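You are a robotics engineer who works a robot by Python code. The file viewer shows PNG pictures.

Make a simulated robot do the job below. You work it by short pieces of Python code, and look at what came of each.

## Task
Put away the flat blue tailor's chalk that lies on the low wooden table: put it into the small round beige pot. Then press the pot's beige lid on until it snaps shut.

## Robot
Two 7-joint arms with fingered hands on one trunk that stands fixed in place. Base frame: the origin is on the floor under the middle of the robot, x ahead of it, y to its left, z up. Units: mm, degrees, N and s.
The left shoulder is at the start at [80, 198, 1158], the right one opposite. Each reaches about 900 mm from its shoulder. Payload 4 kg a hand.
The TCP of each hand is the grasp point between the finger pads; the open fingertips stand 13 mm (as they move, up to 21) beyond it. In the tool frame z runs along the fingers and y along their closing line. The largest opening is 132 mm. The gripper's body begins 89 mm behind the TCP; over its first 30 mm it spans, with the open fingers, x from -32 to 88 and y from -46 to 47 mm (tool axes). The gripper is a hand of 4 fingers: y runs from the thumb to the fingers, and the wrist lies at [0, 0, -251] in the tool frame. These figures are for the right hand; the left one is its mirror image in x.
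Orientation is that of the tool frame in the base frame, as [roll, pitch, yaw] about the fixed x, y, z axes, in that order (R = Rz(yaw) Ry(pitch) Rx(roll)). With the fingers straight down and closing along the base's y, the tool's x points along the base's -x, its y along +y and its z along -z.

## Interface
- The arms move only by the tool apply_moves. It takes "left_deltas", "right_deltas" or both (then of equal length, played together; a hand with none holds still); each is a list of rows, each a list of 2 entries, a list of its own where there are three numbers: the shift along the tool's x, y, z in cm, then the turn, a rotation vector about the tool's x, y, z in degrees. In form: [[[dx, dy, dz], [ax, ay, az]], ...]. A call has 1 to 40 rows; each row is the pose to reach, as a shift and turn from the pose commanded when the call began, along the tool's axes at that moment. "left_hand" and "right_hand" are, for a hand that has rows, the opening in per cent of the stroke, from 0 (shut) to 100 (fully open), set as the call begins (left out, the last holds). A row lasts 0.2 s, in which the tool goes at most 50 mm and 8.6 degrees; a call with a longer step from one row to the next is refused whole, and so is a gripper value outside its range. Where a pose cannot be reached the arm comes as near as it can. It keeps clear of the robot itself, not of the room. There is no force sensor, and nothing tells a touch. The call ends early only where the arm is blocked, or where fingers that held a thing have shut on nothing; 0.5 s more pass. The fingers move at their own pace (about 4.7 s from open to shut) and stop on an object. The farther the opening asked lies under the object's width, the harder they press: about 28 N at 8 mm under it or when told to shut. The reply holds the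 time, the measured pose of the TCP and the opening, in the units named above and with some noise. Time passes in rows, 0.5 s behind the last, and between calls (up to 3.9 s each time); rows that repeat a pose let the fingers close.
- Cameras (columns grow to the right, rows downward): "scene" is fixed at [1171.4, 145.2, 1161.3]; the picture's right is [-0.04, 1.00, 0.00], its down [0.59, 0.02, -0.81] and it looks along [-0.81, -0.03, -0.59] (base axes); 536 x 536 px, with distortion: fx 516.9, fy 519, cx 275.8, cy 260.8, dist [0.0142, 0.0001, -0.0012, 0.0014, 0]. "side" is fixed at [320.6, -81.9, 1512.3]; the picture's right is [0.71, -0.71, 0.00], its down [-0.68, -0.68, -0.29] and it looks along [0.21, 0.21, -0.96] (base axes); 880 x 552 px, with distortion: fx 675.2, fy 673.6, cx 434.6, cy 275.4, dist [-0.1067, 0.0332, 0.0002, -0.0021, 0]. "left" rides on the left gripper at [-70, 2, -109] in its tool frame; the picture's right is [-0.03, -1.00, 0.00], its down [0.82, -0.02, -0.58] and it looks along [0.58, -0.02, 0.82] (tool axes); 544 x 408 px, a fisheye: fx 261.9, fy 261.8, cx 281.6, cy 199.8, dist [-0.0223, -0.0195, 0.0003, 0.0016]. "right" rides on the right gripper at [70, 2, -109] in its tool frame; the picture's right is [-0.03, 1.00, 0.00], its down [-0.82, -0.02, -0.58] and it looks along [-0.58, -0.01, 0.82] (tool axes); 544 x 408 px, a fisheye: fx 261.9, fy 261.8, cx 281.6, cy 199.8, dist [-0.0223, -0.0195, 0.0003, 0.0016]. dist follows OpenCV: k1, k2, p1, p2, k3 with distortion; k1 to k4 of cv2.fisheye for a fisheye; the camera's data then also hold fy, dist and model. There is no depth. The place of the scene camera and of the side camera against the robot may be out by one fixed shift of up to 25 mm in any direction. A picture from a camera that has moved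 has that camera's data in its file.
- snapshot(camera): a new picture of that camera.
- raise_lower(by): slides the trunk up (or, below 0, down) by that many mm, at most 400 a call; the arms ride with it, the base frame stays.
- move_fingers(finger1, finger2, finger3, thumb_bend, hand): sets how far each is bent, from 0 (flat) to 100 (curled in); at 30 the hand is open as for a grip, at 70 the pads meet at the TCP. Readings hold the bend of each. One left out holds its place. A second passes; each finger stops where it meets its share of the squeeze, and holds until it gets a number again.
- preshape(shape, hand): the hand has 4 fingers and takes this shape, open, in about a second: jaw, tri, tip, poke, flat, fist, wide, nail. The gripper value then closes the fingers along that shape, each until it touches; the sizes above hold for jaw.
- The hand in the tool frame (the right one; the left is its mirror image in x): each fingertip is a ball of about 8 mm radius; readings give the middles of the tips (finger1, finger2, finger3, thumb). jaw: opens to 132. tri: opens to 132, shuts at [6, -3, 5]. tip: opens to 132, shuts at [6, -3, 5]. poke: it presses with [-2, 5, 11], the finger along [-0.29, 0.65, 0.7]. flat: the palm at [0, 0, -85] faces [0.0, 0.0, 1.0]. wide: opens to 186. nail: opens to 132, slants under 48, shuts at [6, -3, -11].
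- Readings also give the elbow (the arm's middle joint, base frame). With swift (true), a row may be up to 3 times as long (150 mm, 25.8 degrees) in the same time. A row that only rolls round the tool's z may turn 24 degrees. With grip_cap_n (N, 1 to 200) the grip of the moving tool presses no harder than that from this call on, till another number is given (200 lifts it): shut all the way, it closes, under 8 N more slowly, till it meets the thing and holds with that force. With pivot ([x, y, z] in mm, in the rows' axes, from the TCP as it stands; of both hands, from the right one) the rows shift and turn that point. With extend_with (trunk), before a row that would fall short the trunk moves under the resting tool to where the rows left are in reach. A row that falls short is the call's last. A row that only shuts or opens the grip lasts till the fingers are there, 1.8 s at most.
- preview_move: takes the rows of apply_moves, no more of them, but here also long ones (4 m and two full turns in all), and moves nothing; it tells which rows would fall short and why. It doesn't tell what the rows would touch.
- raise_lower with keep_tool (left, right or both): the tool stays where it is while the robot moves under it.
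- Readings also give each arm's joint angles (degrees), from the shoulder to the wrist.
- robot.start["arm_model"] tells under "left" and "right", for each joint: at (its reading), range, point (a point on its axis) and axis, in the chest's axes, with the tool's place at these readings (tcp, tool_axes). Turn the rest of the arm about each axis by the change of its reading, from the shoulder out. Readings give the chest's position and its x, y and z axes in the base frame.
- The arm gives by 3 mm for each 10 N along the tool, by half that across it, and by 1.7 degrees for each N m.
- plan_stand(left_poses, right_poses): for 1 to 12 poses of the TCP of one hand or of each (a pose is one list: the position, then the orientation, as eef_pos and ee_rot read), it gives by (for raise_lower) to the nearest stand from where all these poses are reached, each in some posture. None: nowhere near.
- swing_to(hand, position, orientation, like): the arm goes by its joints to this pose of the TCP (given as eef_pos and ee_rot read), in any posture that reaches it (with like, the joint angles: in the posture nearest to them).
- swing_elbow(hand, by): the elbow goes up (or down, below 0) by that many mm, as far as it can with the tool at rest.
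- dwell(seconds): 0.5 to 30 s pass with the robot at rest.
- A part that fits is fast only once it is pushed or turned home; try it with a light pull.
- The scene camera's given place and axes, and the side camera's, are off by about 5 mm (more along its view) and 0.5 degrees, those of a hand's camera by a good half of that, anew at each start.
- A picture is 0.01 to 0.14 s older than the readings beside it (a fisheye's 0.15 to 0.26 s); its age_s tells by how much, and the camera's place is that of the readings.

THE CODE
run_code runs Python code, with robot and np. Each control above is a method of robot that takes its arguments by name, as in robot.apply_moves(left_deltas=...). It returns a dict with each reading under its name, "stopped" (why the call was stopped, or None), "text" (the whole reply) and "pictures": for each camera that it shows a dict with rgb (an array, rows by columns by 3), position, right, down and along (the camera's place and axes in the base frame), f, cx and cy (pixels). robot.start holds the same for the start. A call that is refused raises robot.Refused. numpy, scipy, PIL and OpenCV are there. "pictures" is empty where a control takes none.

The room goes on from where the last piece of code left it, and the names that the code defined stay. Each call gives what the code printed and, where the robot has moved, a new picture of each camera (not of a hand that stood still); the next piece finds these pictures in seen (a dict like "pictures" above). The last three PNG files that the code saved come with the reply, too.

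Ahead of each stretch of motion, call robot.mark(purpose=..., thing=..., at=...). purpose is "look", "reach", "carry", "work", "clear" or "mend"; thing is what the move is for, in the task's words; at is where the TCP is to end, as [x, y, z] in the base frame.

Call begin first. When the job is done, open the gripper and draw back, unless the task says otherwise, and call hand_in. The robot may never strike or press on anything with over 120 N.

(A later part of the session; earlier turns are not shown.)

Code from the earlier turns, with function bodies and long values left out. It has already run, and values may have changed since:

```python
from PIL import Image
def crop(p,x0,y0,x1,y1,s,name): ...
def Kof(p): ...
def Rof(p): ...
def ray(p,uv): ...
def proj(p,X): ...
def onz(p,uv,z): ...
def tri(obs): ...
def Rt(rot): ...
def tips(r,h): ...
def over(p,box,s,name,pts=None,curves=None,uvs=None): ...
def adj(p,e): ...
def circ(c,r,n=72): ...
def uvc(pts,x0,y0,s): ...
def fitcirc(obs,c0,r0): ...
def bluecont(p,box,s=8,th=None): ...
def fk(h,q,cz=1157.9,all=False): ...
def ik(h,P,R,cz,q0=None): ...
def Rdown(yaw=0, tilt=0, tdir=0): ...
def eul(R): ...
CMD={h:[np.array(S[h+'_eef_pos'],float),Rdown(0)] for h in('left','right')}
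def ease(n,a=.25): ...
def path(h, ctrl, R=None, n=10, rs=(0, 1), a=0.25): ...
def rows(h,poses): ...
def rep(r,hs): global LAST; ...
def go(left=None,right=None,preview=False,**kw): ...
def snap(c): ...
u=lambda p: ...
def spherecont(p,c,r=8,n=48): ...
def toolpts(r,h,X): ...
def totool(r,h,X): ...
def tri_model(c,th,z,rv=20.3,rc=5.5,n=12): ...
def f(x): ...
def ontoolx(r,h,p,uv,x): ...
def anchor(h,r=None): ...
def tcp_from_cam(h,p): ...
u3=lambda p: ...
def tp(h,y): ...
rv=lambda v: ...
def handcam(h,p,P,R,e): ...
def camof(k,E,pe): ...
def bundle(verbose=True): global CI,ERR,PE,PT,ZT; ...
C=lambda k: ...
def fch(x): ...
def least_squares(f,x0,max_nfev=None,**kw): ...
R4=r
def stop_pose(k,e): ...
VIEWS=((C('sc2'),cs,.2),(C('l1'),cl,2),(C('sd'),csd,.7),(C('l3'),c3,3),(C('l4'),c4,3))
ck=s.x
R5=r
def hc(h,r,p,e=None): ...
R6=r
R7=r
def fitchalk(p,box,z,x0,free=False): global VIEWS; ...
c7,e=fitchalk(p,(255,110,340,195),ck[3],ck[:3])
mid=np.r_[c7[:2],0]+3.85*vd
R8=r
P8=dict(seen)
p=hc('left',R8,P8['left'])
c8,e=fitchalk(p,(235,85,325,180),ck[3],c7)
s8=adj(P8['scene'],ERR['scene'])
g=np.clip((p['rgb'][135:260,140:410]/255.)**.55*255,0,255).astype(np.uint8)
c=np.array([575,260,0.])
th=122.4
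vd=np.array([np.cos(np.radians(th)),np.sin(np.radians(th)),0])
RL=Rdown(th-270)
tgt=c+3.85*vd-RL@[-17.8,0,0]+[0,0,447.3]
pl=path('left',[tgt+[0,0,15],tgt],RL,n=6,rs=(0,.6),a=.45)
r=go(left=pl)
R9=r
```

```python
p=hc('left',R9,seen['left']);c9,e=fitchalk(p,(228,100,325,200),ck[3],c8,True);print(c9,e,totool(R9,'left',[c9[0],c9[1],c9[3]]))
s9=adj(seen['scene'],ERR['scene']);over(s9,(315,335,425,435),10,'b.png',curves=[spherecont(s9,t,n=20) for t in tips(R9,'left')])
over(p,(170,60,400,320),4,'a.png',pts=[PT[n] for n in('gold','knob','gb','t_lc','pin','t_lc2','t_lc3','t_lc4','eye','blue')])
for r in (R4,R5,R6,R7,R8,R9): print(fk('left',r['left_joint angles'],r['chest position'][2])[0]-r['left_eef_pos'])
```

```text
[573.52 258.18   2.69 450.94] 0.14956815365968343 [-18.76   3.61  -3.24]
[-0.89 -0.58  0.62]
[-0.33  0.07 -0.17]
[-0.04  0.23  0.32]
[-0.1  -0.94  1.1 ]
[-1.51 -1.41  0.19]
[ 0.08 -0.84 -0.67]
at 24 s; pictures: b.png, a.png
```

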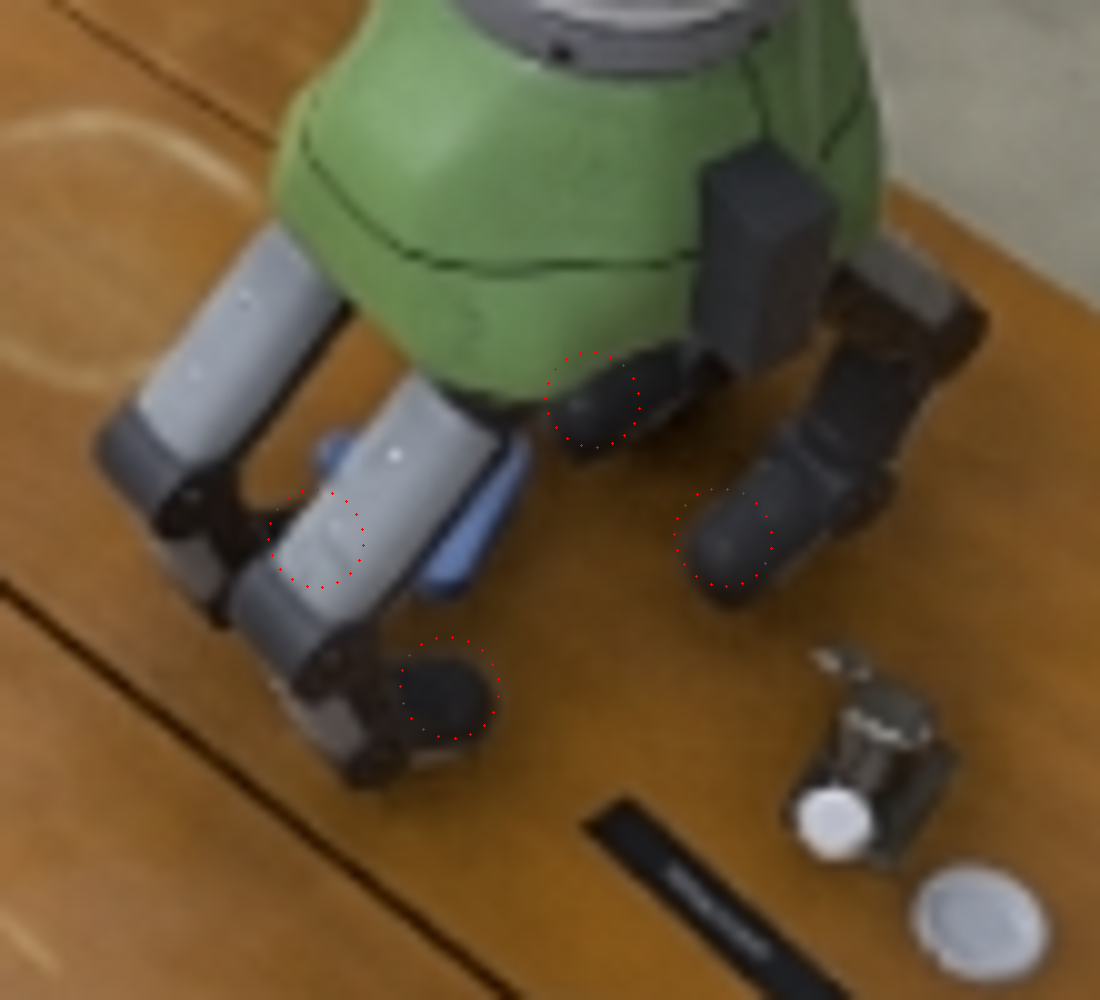

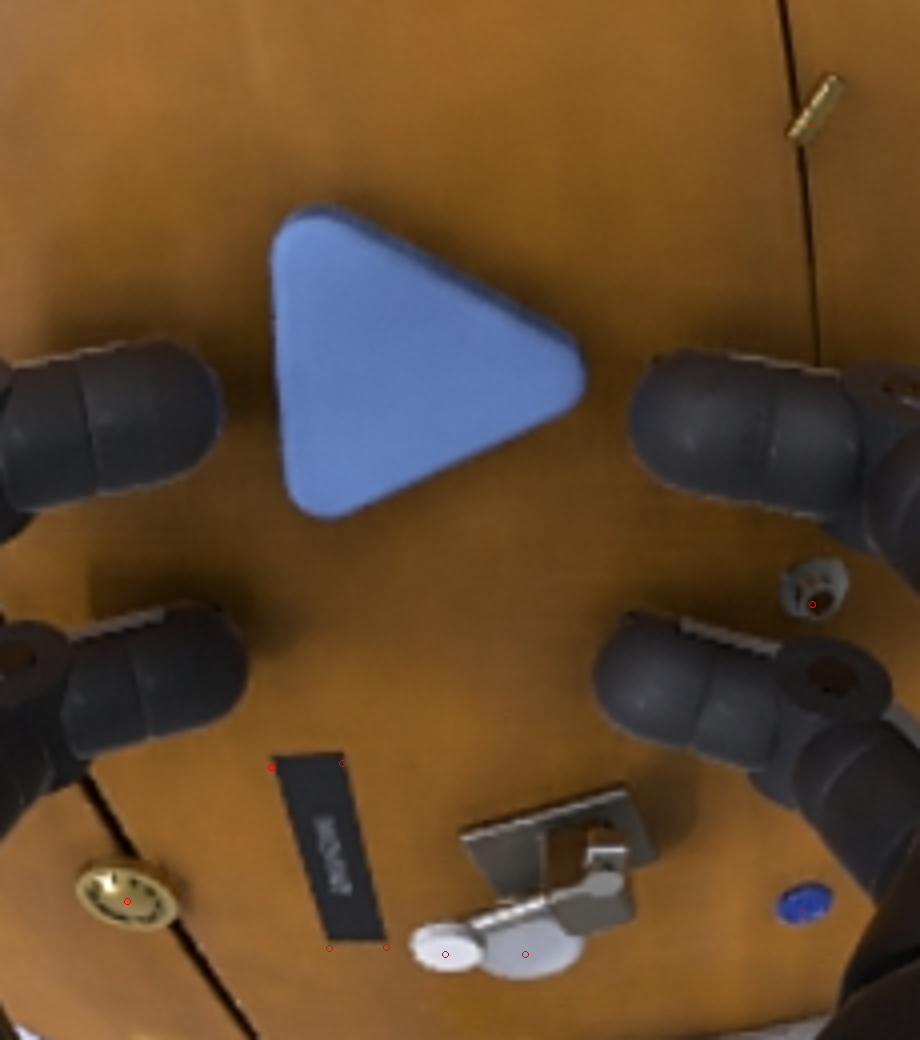

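```python
Pc,Rc=CMD['left']
r=go(left=[(Pc+[0,0,-.7],Rc)]*8,left_hand=0,grip_cap_n=5);R10=r
pp,_=snap('left');over(pp,(170,80,400,270),5,'a.png')
```

```text
t 27.7 stopped None chest [1.3, 0.1, 875.9]
left pos [587.0, 271.5, 447.4] err [-0.97 -1.29  0.8 ] roterr [-0.02  0.22  0.1 ] open 14.0
  tips [[-17.8, 23.5, -10.3], [17.9, 6.4, -11.3], [18.0, -6.5, -10.1], [-18.3, -21.9, -11.2]] bend [66.0, 76.0, 75.0, 51.0] q [8.3, 12.7, 55.5, 31.4, 136.8, 123.9, 71.1]
at 28 s; pictures: scene, left, side, a.png
```

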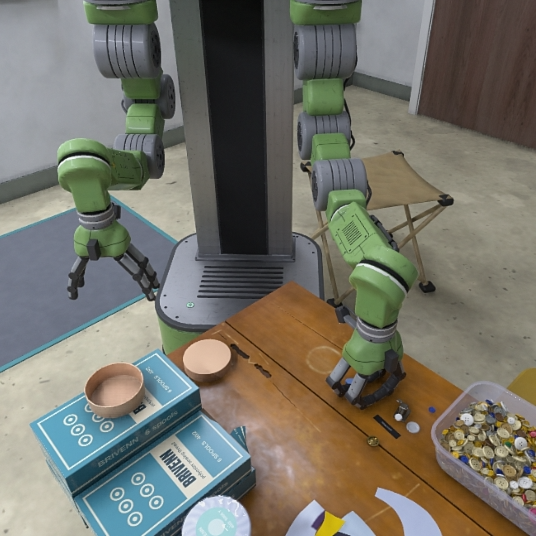

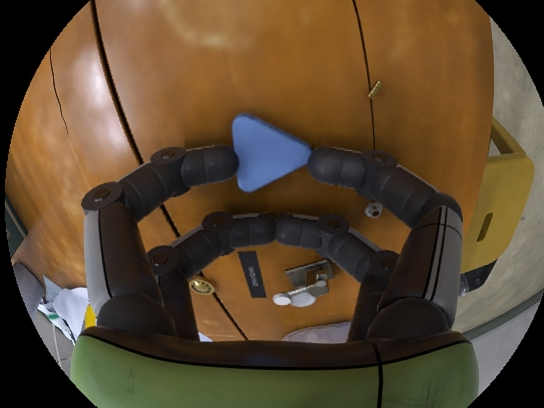

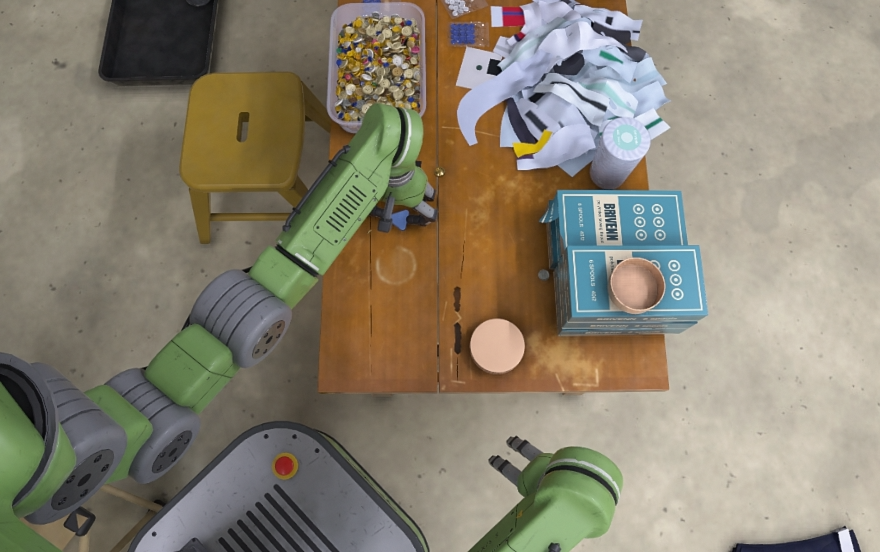

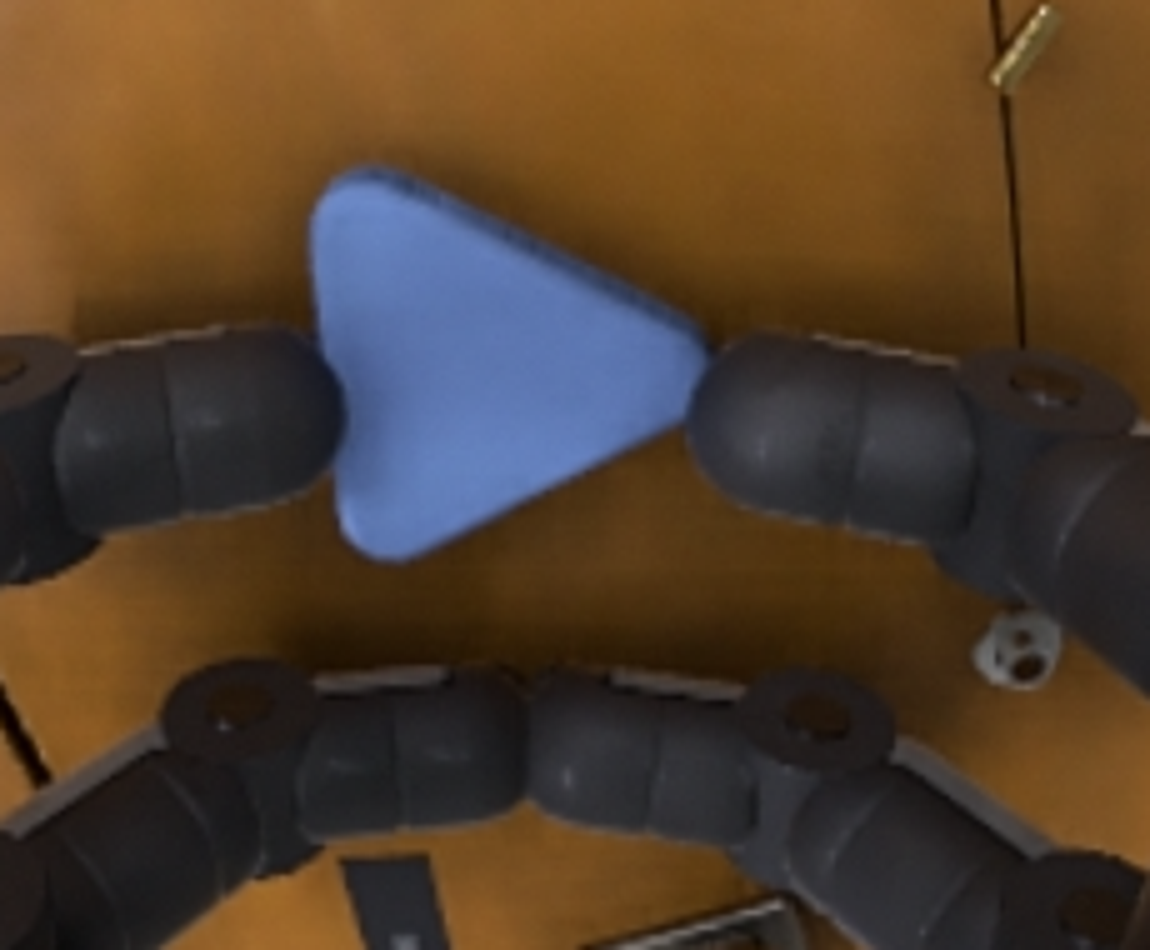

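```python
P10=pp
robot.mark(purpose='carry',thing="flat blue tailor's chalk",at=[724,-107,595])
Pc,Rc=CMD['left']
r=go(left=[(Pc+[0,0,z],Rc) for z in(4,11,18)]);R11=r
pp,_=snap('left');over(pp,(170,80,400,270),5,'a.png');P11=pp
```

```text
t 28.9 stopped stopped in row 3 (left hand): the held thing left the tool; the commanded pose is now the measured one chest [1.7, 0.2, 875.8]
left pos [587.5, 271.5, 462.6] err [-0.47 -1.29 -2.  ] roterr [-0.05  0.08  0.1 ] open 3.0
  tips [[-18.1, 15.3, -11.2], [17.3, 5.5, -10.1], [18.3, -7.6, -10.4], [-18.6, -9.6, -10.9]] bend [71.0, 75.0, 75.0, 60.0] q [8.3, 12.3, 58.0, 31.1, 135.0, 126.8, 69.4]
clock: 28.9
left_eef_pos: [587.5, 271.5, 462.6]
left_ee_rot: [-180.0, 0.1, 32.5]
left_opening: 3.0
left_shape: nail
left_bend: [71.0, 75.0, 75.0, 60.0]
left_fingertips: [[-18.1, 15.3, -11.2], [17.3, 5.5, -10.1], [18.3, -7.6, -10.4], [-18.6, -9.6, -10.9]]
left_joint angles: [8.3, 12.3, 58.0, 31.1, 135.0, 126.8, 69.4]
left_elbow: [284.9, 228.1, 689.1]
right_eef_pos: [414.8, -196.3, 525.9]
right_ee_rot: [180.0, -0.1, 180.0]
right_opening: 132.0
right_shape: jaw
right_bend: [30.0, 30.0, 30.0, 30.0]
right_fingertips: [[18.1, 74.2, 5.3], [-17.5, 74.3, 5.0], [-17.9, -74.7, 5.2], [18.0, -73.6, 4.9]]
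right_joint angles: [-0.1, -38.5, 88.6, 68.3, 104.7, 165.0, 14.8]
right_elbow: [129.9, -197.0, 666.8]
left joints allow a turn about the tool's z of: [250.0, -110.0]
trunk travel left (down, up): [-286.0, 554.0]
chest position: [1.7, 0.2, 875.8]
chest axes: [[1.0, 0.0, -0.0022], [0.0, 1.0, -0.0002], [0.0022, 0.0002, 1.0]]
stopped in row 3 (left hand): the held thing left the tool; the commanded pose is now the measured one
at 29 s; pictures: scene, left, side, a.png
```

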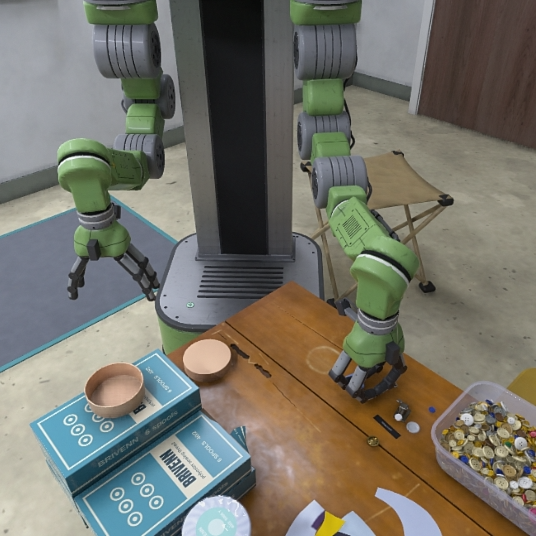

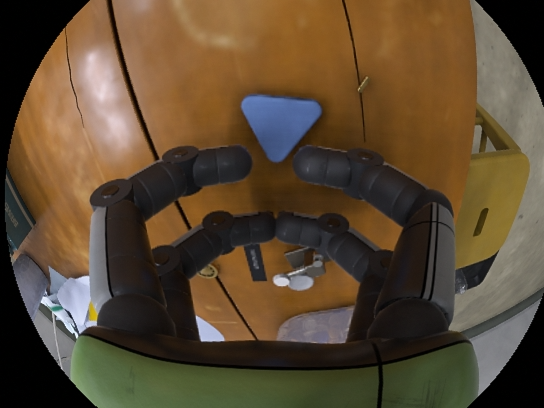

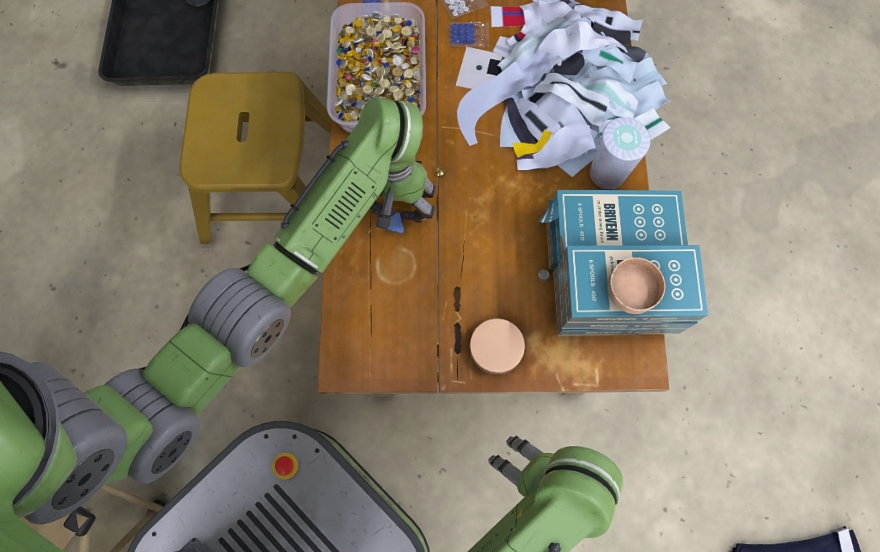

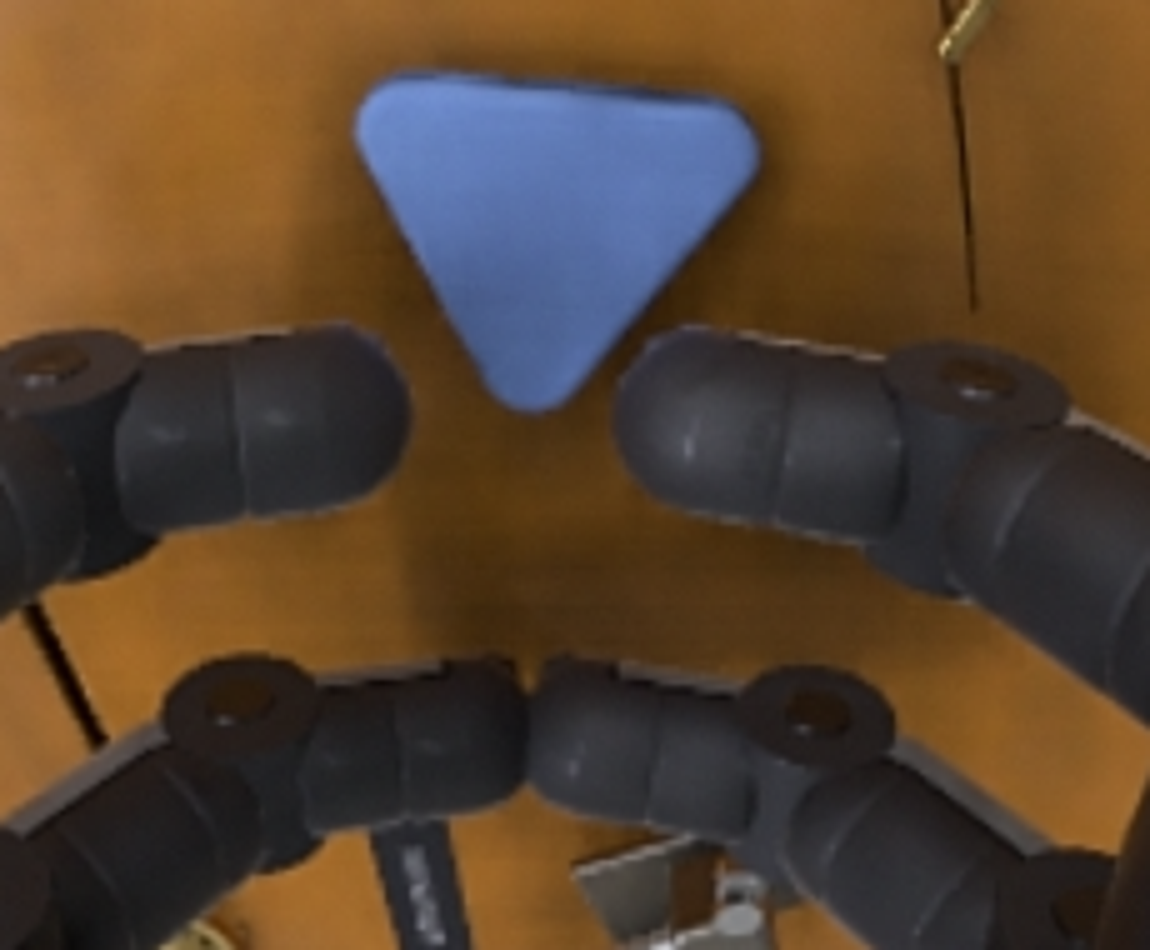

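```python
anchor('left',R11);P11s=dict(seen)
p=hc('left',R10,P10)
c10=uvc([(310,235),(316,300),(336,490),(345,535),(388,562),(430,550),(550,489),(670,429),(600,298),(480,230),(375,181),(330,195),(690,342)],170,80,5)
VIEWS=((p,c10,1),);s=least_squares(lambda x:fch([*x,ck[4],ck[5]]),[*c9[:3],454]);print(s.x,np.std(s.fun),'centre',totool(R10,'left',s.x[[0,1,3]]))
a=np.radians(s.x[2]+120);print('vertex',totool(R10,'left',s.x[[0,1,3]]+15.4*np.array([np.cos(a),np.sin(a),0])))
over(p,(170,80,400,270),5,'a.png',curves=[tri_model(s.x[:2],s.x[2],z,ck[4],ck[5]) for z in(s.x[3],s.x[3]-5)]+[spherecont(p,t) for t in tips(R10,'left')],pts=[PT[n] for n in('pin','t_lc3','t_lc4','eye')])
p=hc('left',R11,P11);c11,e=fitchalk(p,(230,85,335,175),ck[3],[562,252,35],True);print(c11,e,totool(R11,'left',c11[[0,1,3]]))
s11=adj(P11s['side'],ERR['side']);q11=adj(P11s['scene'],ERR['scene'])
W=Image.new('RGB',(1680,840));cv=[tri_model(c11[:2],c11[2],c11[3],ck[4],ck[5])]
W.paste(over(s11,(360,185,430,255),12,None,curves=cv),(0,0));W.paste(over(q11,(320,345,390,415),12,None,curves=cv),(840,0));W.save('b.png')
over(P10,(222,105,322,200),12,'c.png')
```

```text
[573.64 256.66   4.15 454.29] 0.12647848599547076 centre [-19.27   5.32  -6.84]
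vertex [-19.71 -10.07  -6.81]
[563.11 257.24  28.49 450.65] 0.30594816409873676 [-28.22  -1.08  11.99]
at 29 s; pictures: a.png, b.png, c.png
```

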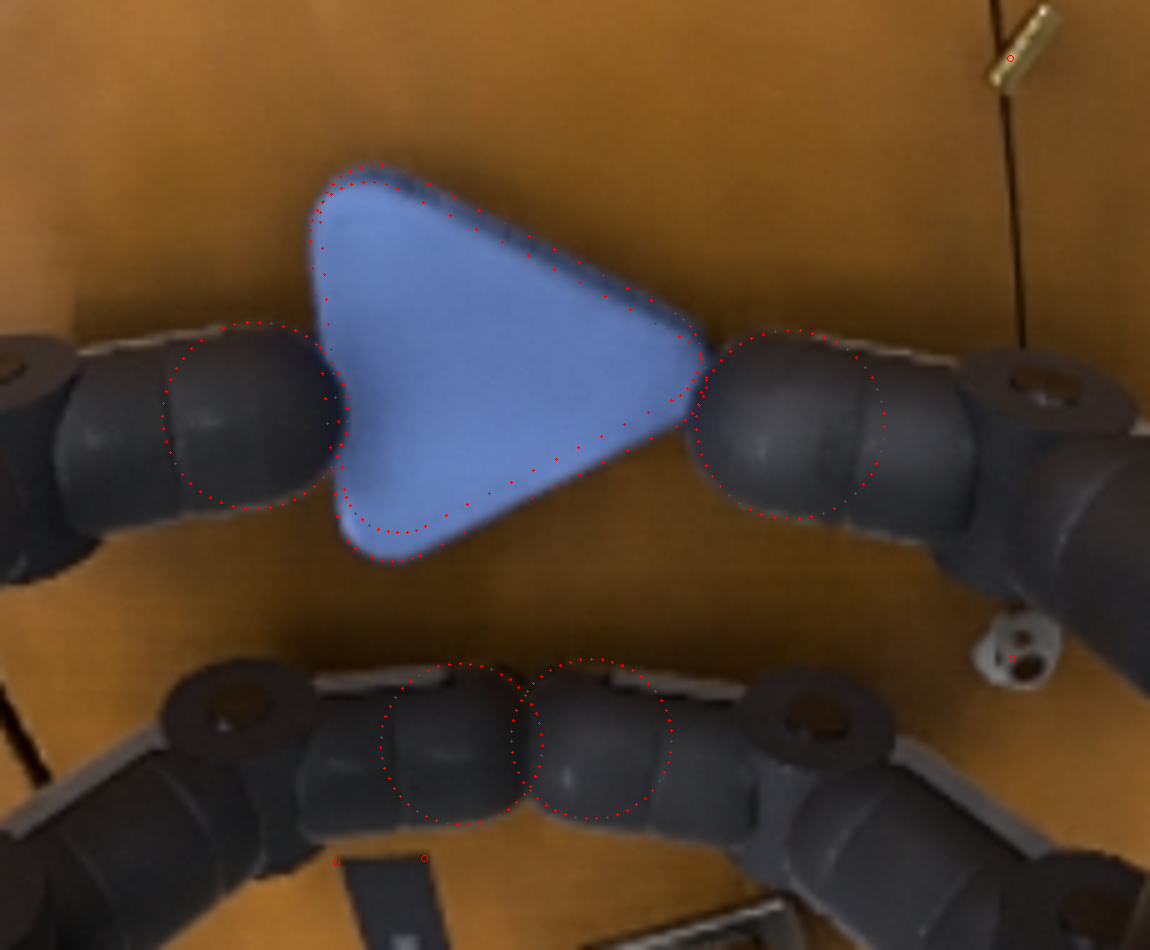

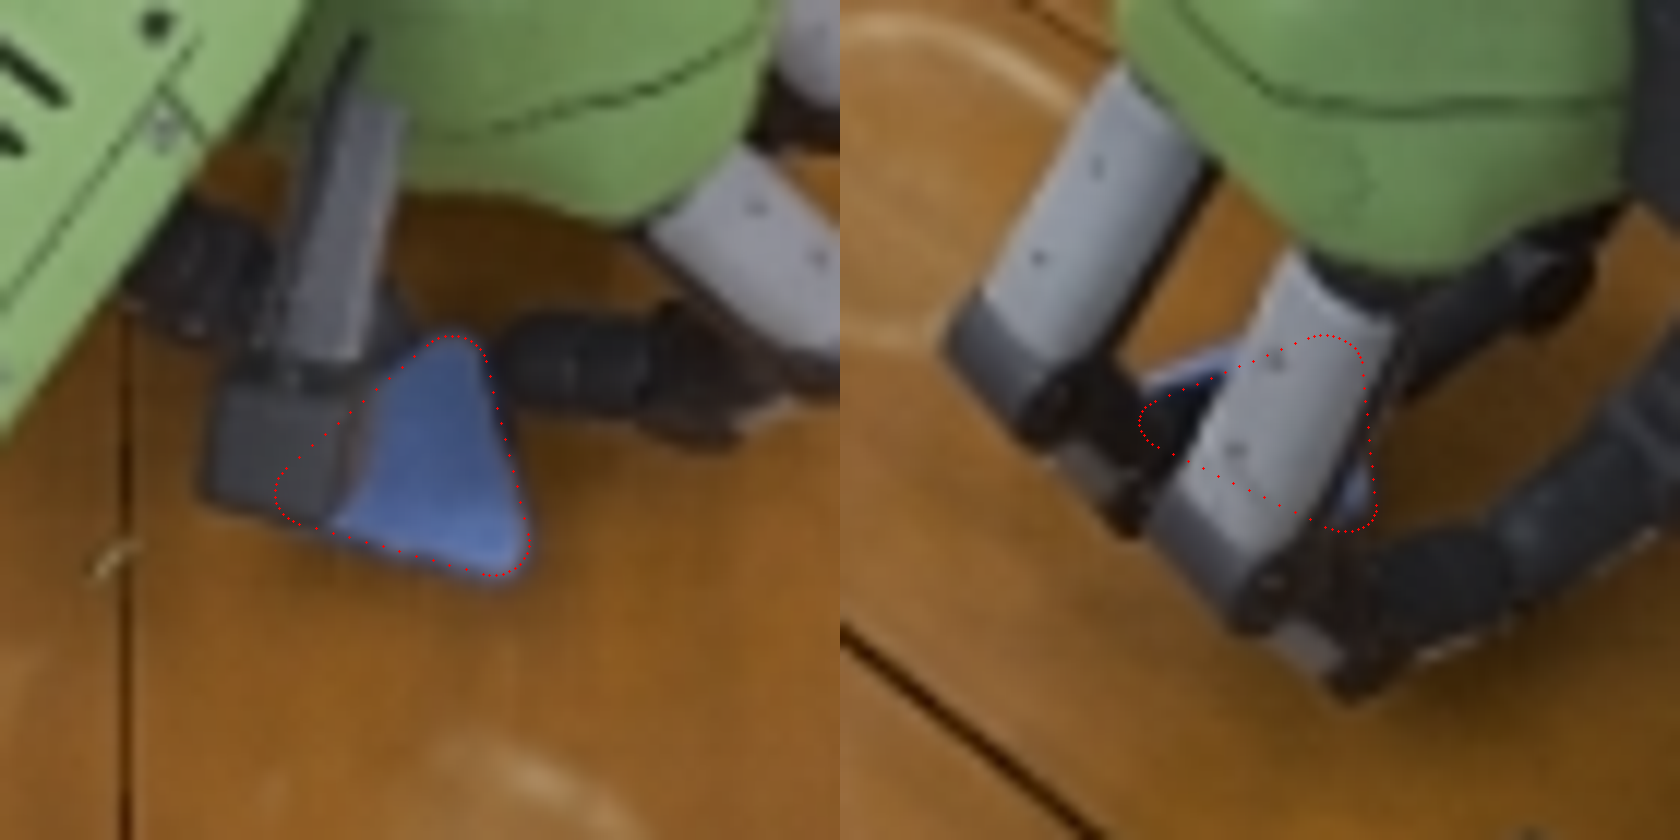

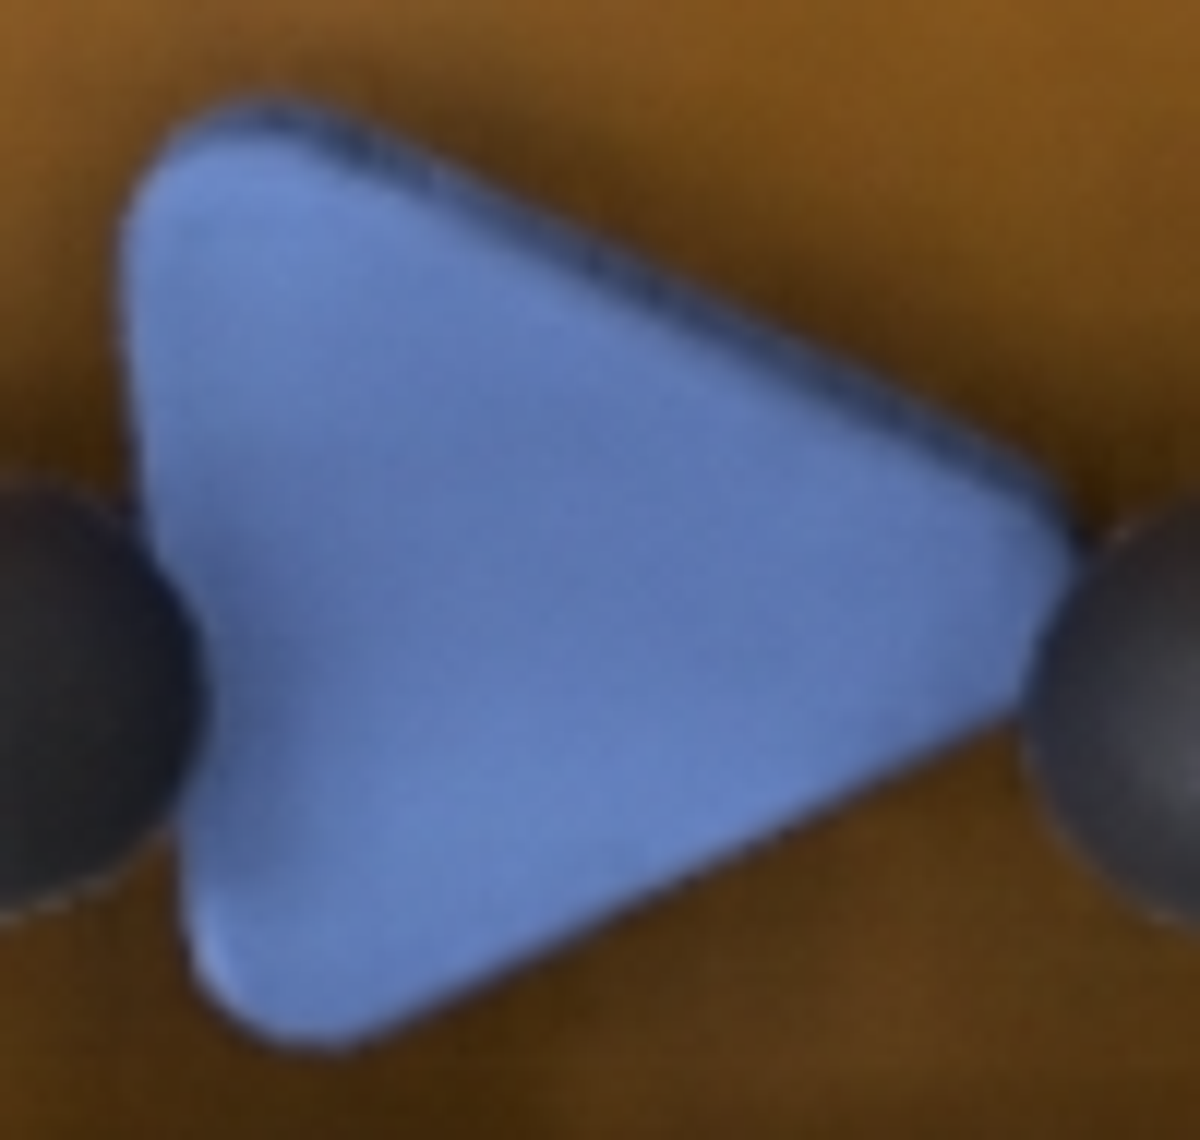

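```python
c=np.array([563.4,257.2,0.]);RL=Rdown(28.5-210);tgt=c-RL@[0,5.8,0];print(tgt)
robot.mark(purpose='mend',thing="flat blue tailor's chalk",at=[float(tgt[0]),float(tgt[1]),449])
r=go(left=path('left',[tgt+[0,0,462],tgt+[0,0,457]],RL,n=9,a=.5),left_hand=19);R12=r
pp,_=snap('left');p=hc('left',R12,pp)
over(p,(170,80,400,270),5,'a.png',curves=[tri_model(c[:2],28.5,454.5,ck[4],ck[5])],pts=[PT[n] for n in('pin','t_lc3','t_lc4','eye')])
```

```text
[563.55 263.     0.  ]
t 31.1 stopped None chest [1.5, 0.1, 875.8]
left pos [563.5, 261.5, 458.1] err [-0.05 -1.5   1.1 ] roterr [0.  0.1 0.2] open 23.6
  tips [[-17.9, 21.4, -11.1], [17.9, 19.0, -11.2], [18.5, -20.7, -11.3], [-16.9, -20.7, -11.2]] bend [68.0, 68.0, 68.0, 52.0] q [7.6, 3.2, 67.1, 30.7, 135.5, 126.1, 36.6]
at 31 s; pictures: scene, left, side, a.png
```

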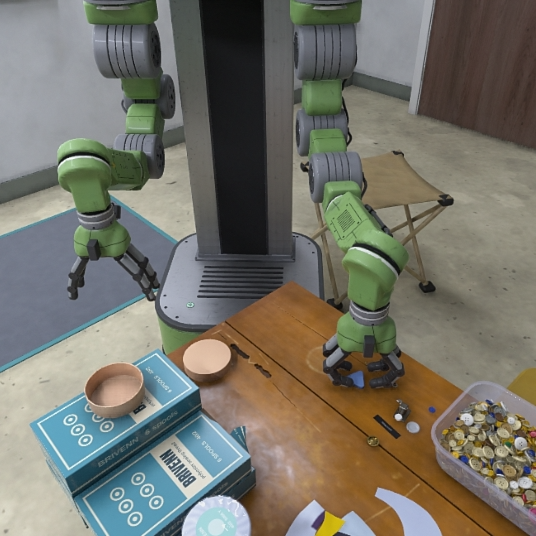

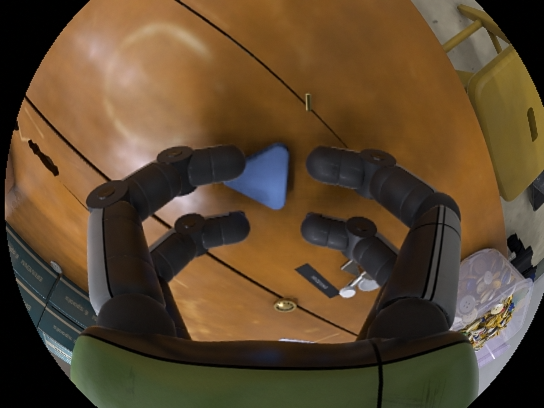

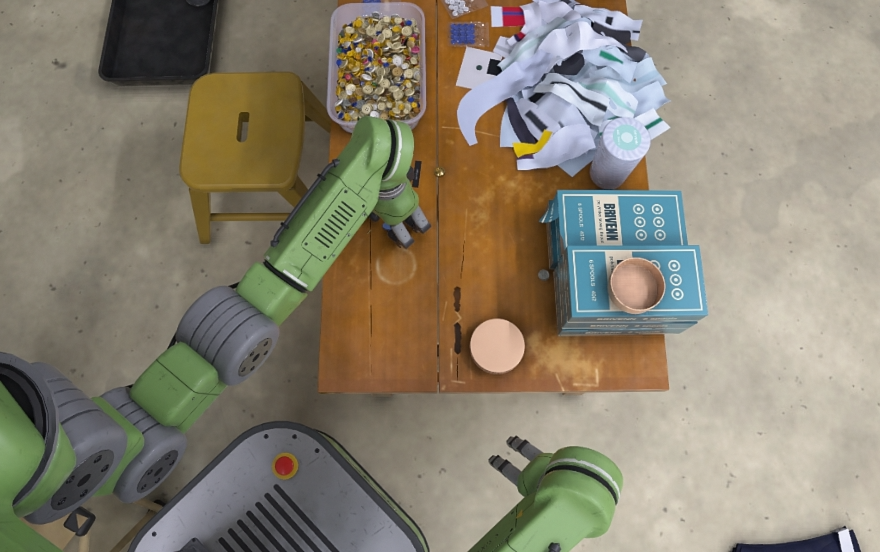

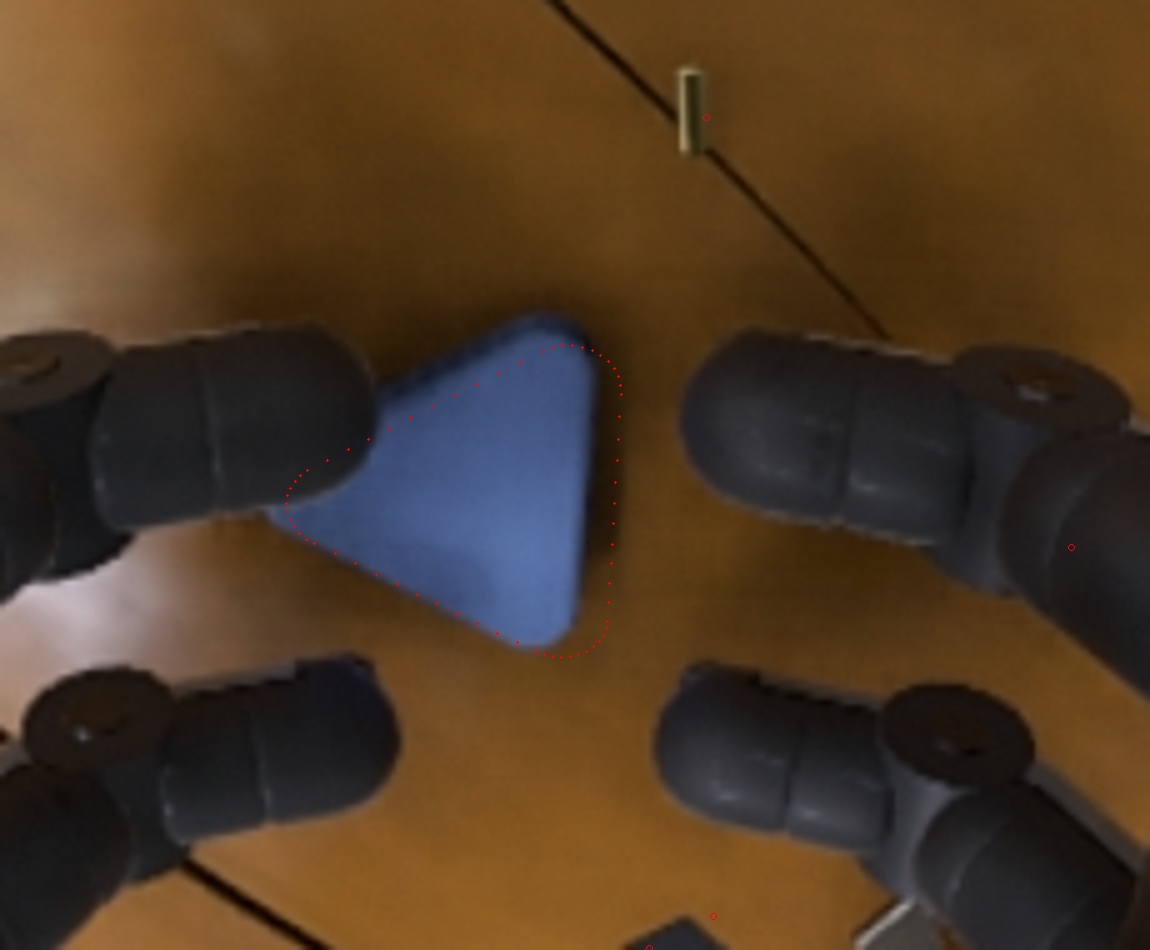

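```python
P12=pp
over(p,(260,240,400,330),8,'a.png',pts=[PT[n] for n in('gold','knob','gb','t_lc','t_lc2','t_lc3','t_lc4')])
c12=uvc([(272,518),(300,536),(400,586),(500,636),(535,648),(565,636),(578,600),(586,490),(596,390),(585,350),(545,332),(500,350),(420,393)],170,80,5)
VIEWS=((p,c12,1),);s=least_squares(lambda x:fch([*x,ck[4],ck[5]]),[563,256,28,454]);print(s.x,np.std(s.fun),'centre',totool(R12,'left',s.x[[0,1,3]]))
q=adj(seen['scene'],ERR['scene']);over(q,(315,340,405,410),12,'b.png',curves=[tri_model(s.x[:2],s.x[2],454.5,ck[4],ck[5])]+[spherecont(q,t,7.5,20) for t in tips(R12,'left')])
```

```text
[562.47 254.5   27.2  453.74] 0.2053112921948806 centre [-0.86  7.02  4.36]
at 31 s; pictures: a.png, b.png
```

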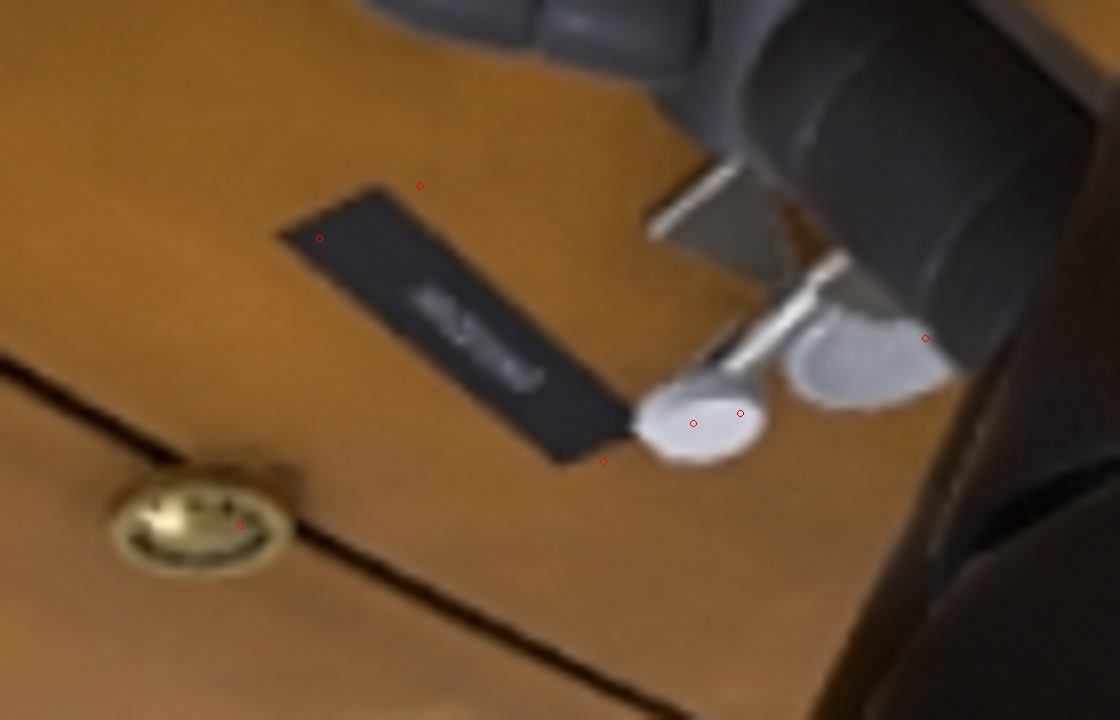

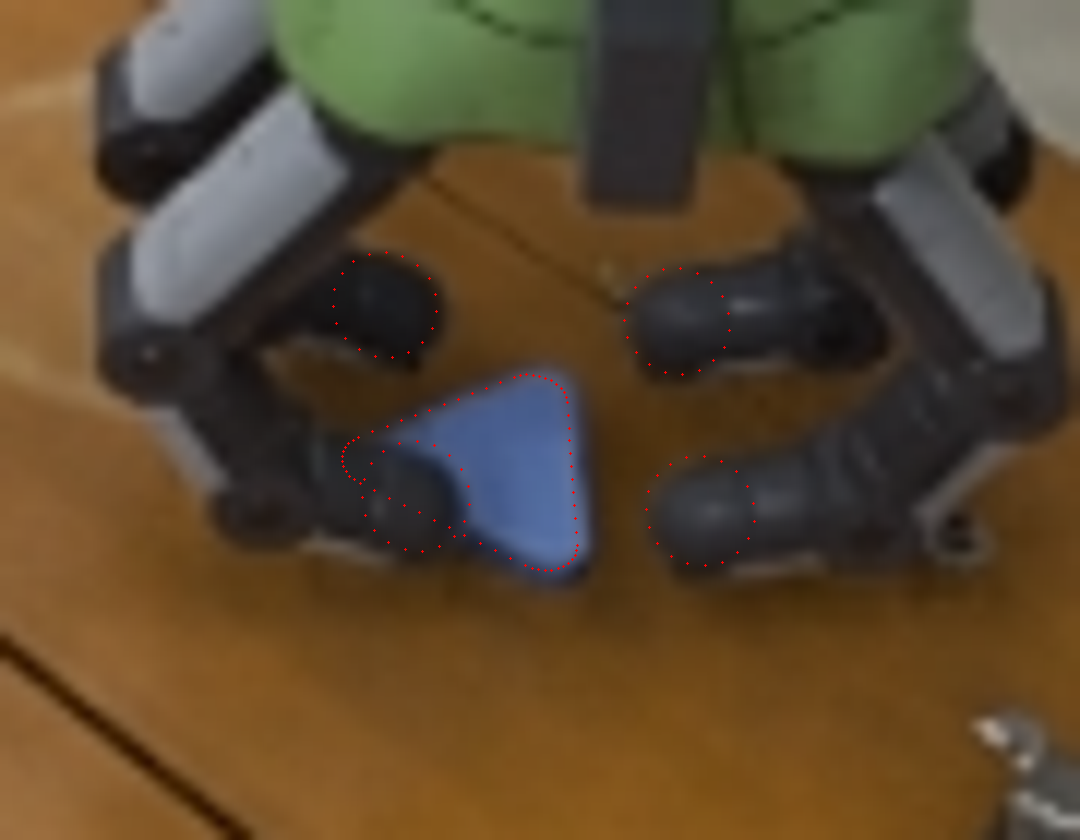

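```python
Pc,Rc=CMD['left'];d=np.array([-.6,.3,-8.1])
r=go(left=[(Pc+d*t,Rc) for t in(.5,.92,1)]);R13=r
pp,_=snap('left');p=hc('left',R13,pp);P13=pp
print(fk('left',r['left_joint angles'],r['chest position'][2])[0],tcp_from_cam('left',pp),tcp_from_cam('left',P10))
over(p,(170,80,400,270),5,'a.png',curves=[tri_model([562.7,256.2],28.4,454.5,ck[4],ck[5])],pts=[PT[n] for n in('pin','t_lc3','t_lc4','eye')])
```

```text
t 31.9 stopped None chest [1.6, 0.2, 875.8]
left pos [562.8, 263.5, 447.3] err [-0.15  0.2  -1.6 ] roterr [-0.1  0.2  0.3] open 23.6
  tips [[-17.9, 21.4, -11.1], [17.9, 19.0, -11.2], [18.5, -20.7, -11.3], [-16.9, -20.7, -11.2]] bend [68.0, 68.0, 68.0, 52.0] q [7.8, 3.6, 65.5, 31.0, 136.4, 124.6, 37.4]
[562.75 263.35 448.84] (array([561.48, 264.57, 448.75]), array([179.88,   0.1 ,  -1.19])) (array([586.94, 271.08, 448.56]), array([179.89,   0.09,  32.74]))
at 32 s; pictures: scene, left, side, a.png
```

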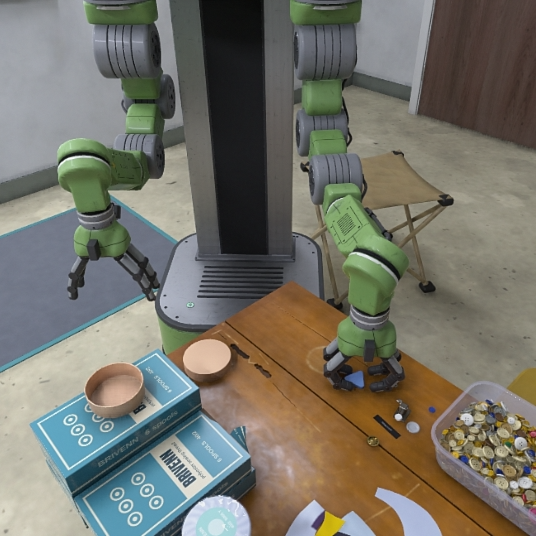

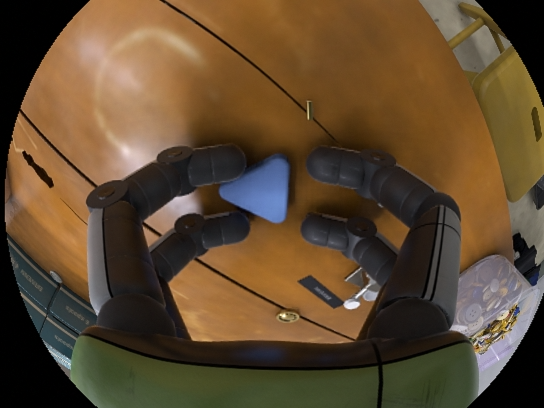

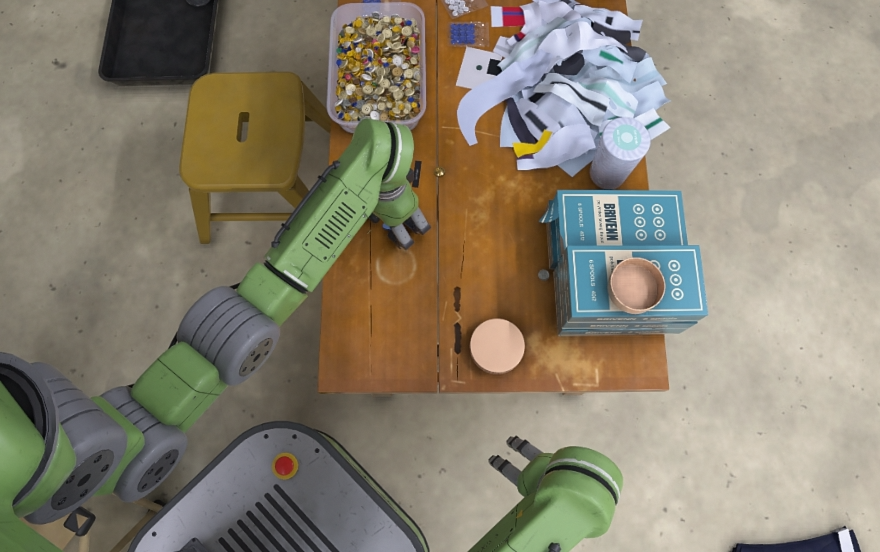

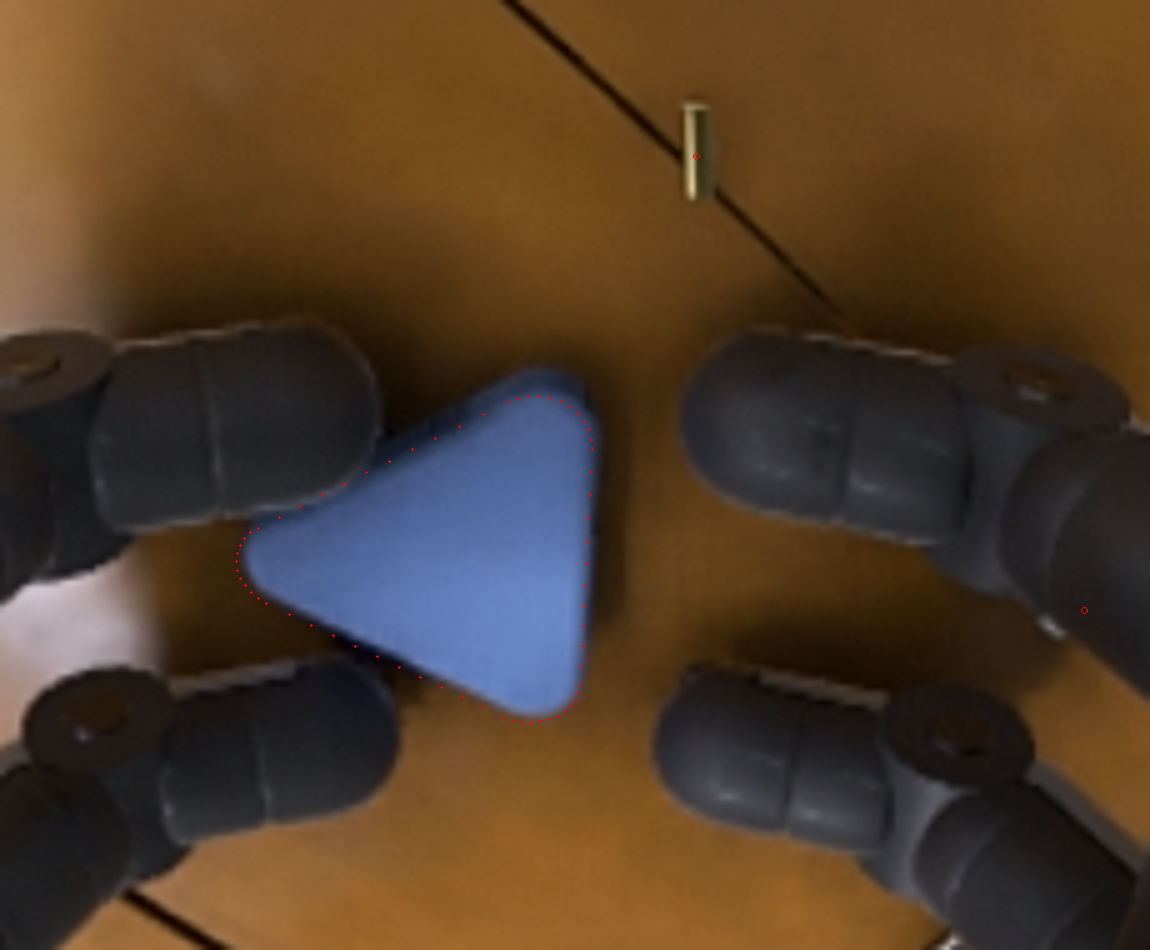

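```python
c13=uvc([(245,555),(253,582),(275,599),(400,659),(500,707),(535,716),(565,705),(580,675),(586,550),(592,440),(580,408),(542,393),(500,408),(420,451),(262,527)],170,80,5)
VIEWS=((p,c13,1),);s=least_squares(lambda x:fch([*x,ck[4],ck[5]]),[563,256,28,454]);ct=totool(R13,'left',s.x[[0,1,3]]);print(s.x,np.std(s.fun),'centre',ct)
dz=float(np.clip(-4.9-ct[2],0,1.5));print('dz',dz)
Pc,Rc=CMD['left']
r=go(left=[(Pc+[0,-.8,dz],Rc)]*5,left_hand=0,grip_cap_n=5);R14=r
pp,_=snap('left');P14=pp;over(pp,(170,80,400,270),5,'a.png')
```

```text
[563.78 256.33  28.27 452.12] 0.1689041124566925 centre [ 1.11  7.15 -4.81]
dz 0.0
t 34.1 stopped None chest [1.5, 0.1, 875.9]
left pos [563.6, 262.5, 449.5] err [0.65 0.   0.6 ] roterr [-0.1  0.2  0.3] open 8.7
  tips [[-17.8, 12.4, -10.9], [17.8, 8.5, -9.8], [17.7, -14.0, -9.8], [-17.7, -14.2, -10.8]] bend [72.0, 74.0, 72.0, 57.0] q [7.7, 3.5, 65.7, 31.1, 136.3, 124.8, 37.4]
at 34 s; pictures: scene, left, side, a.png
```

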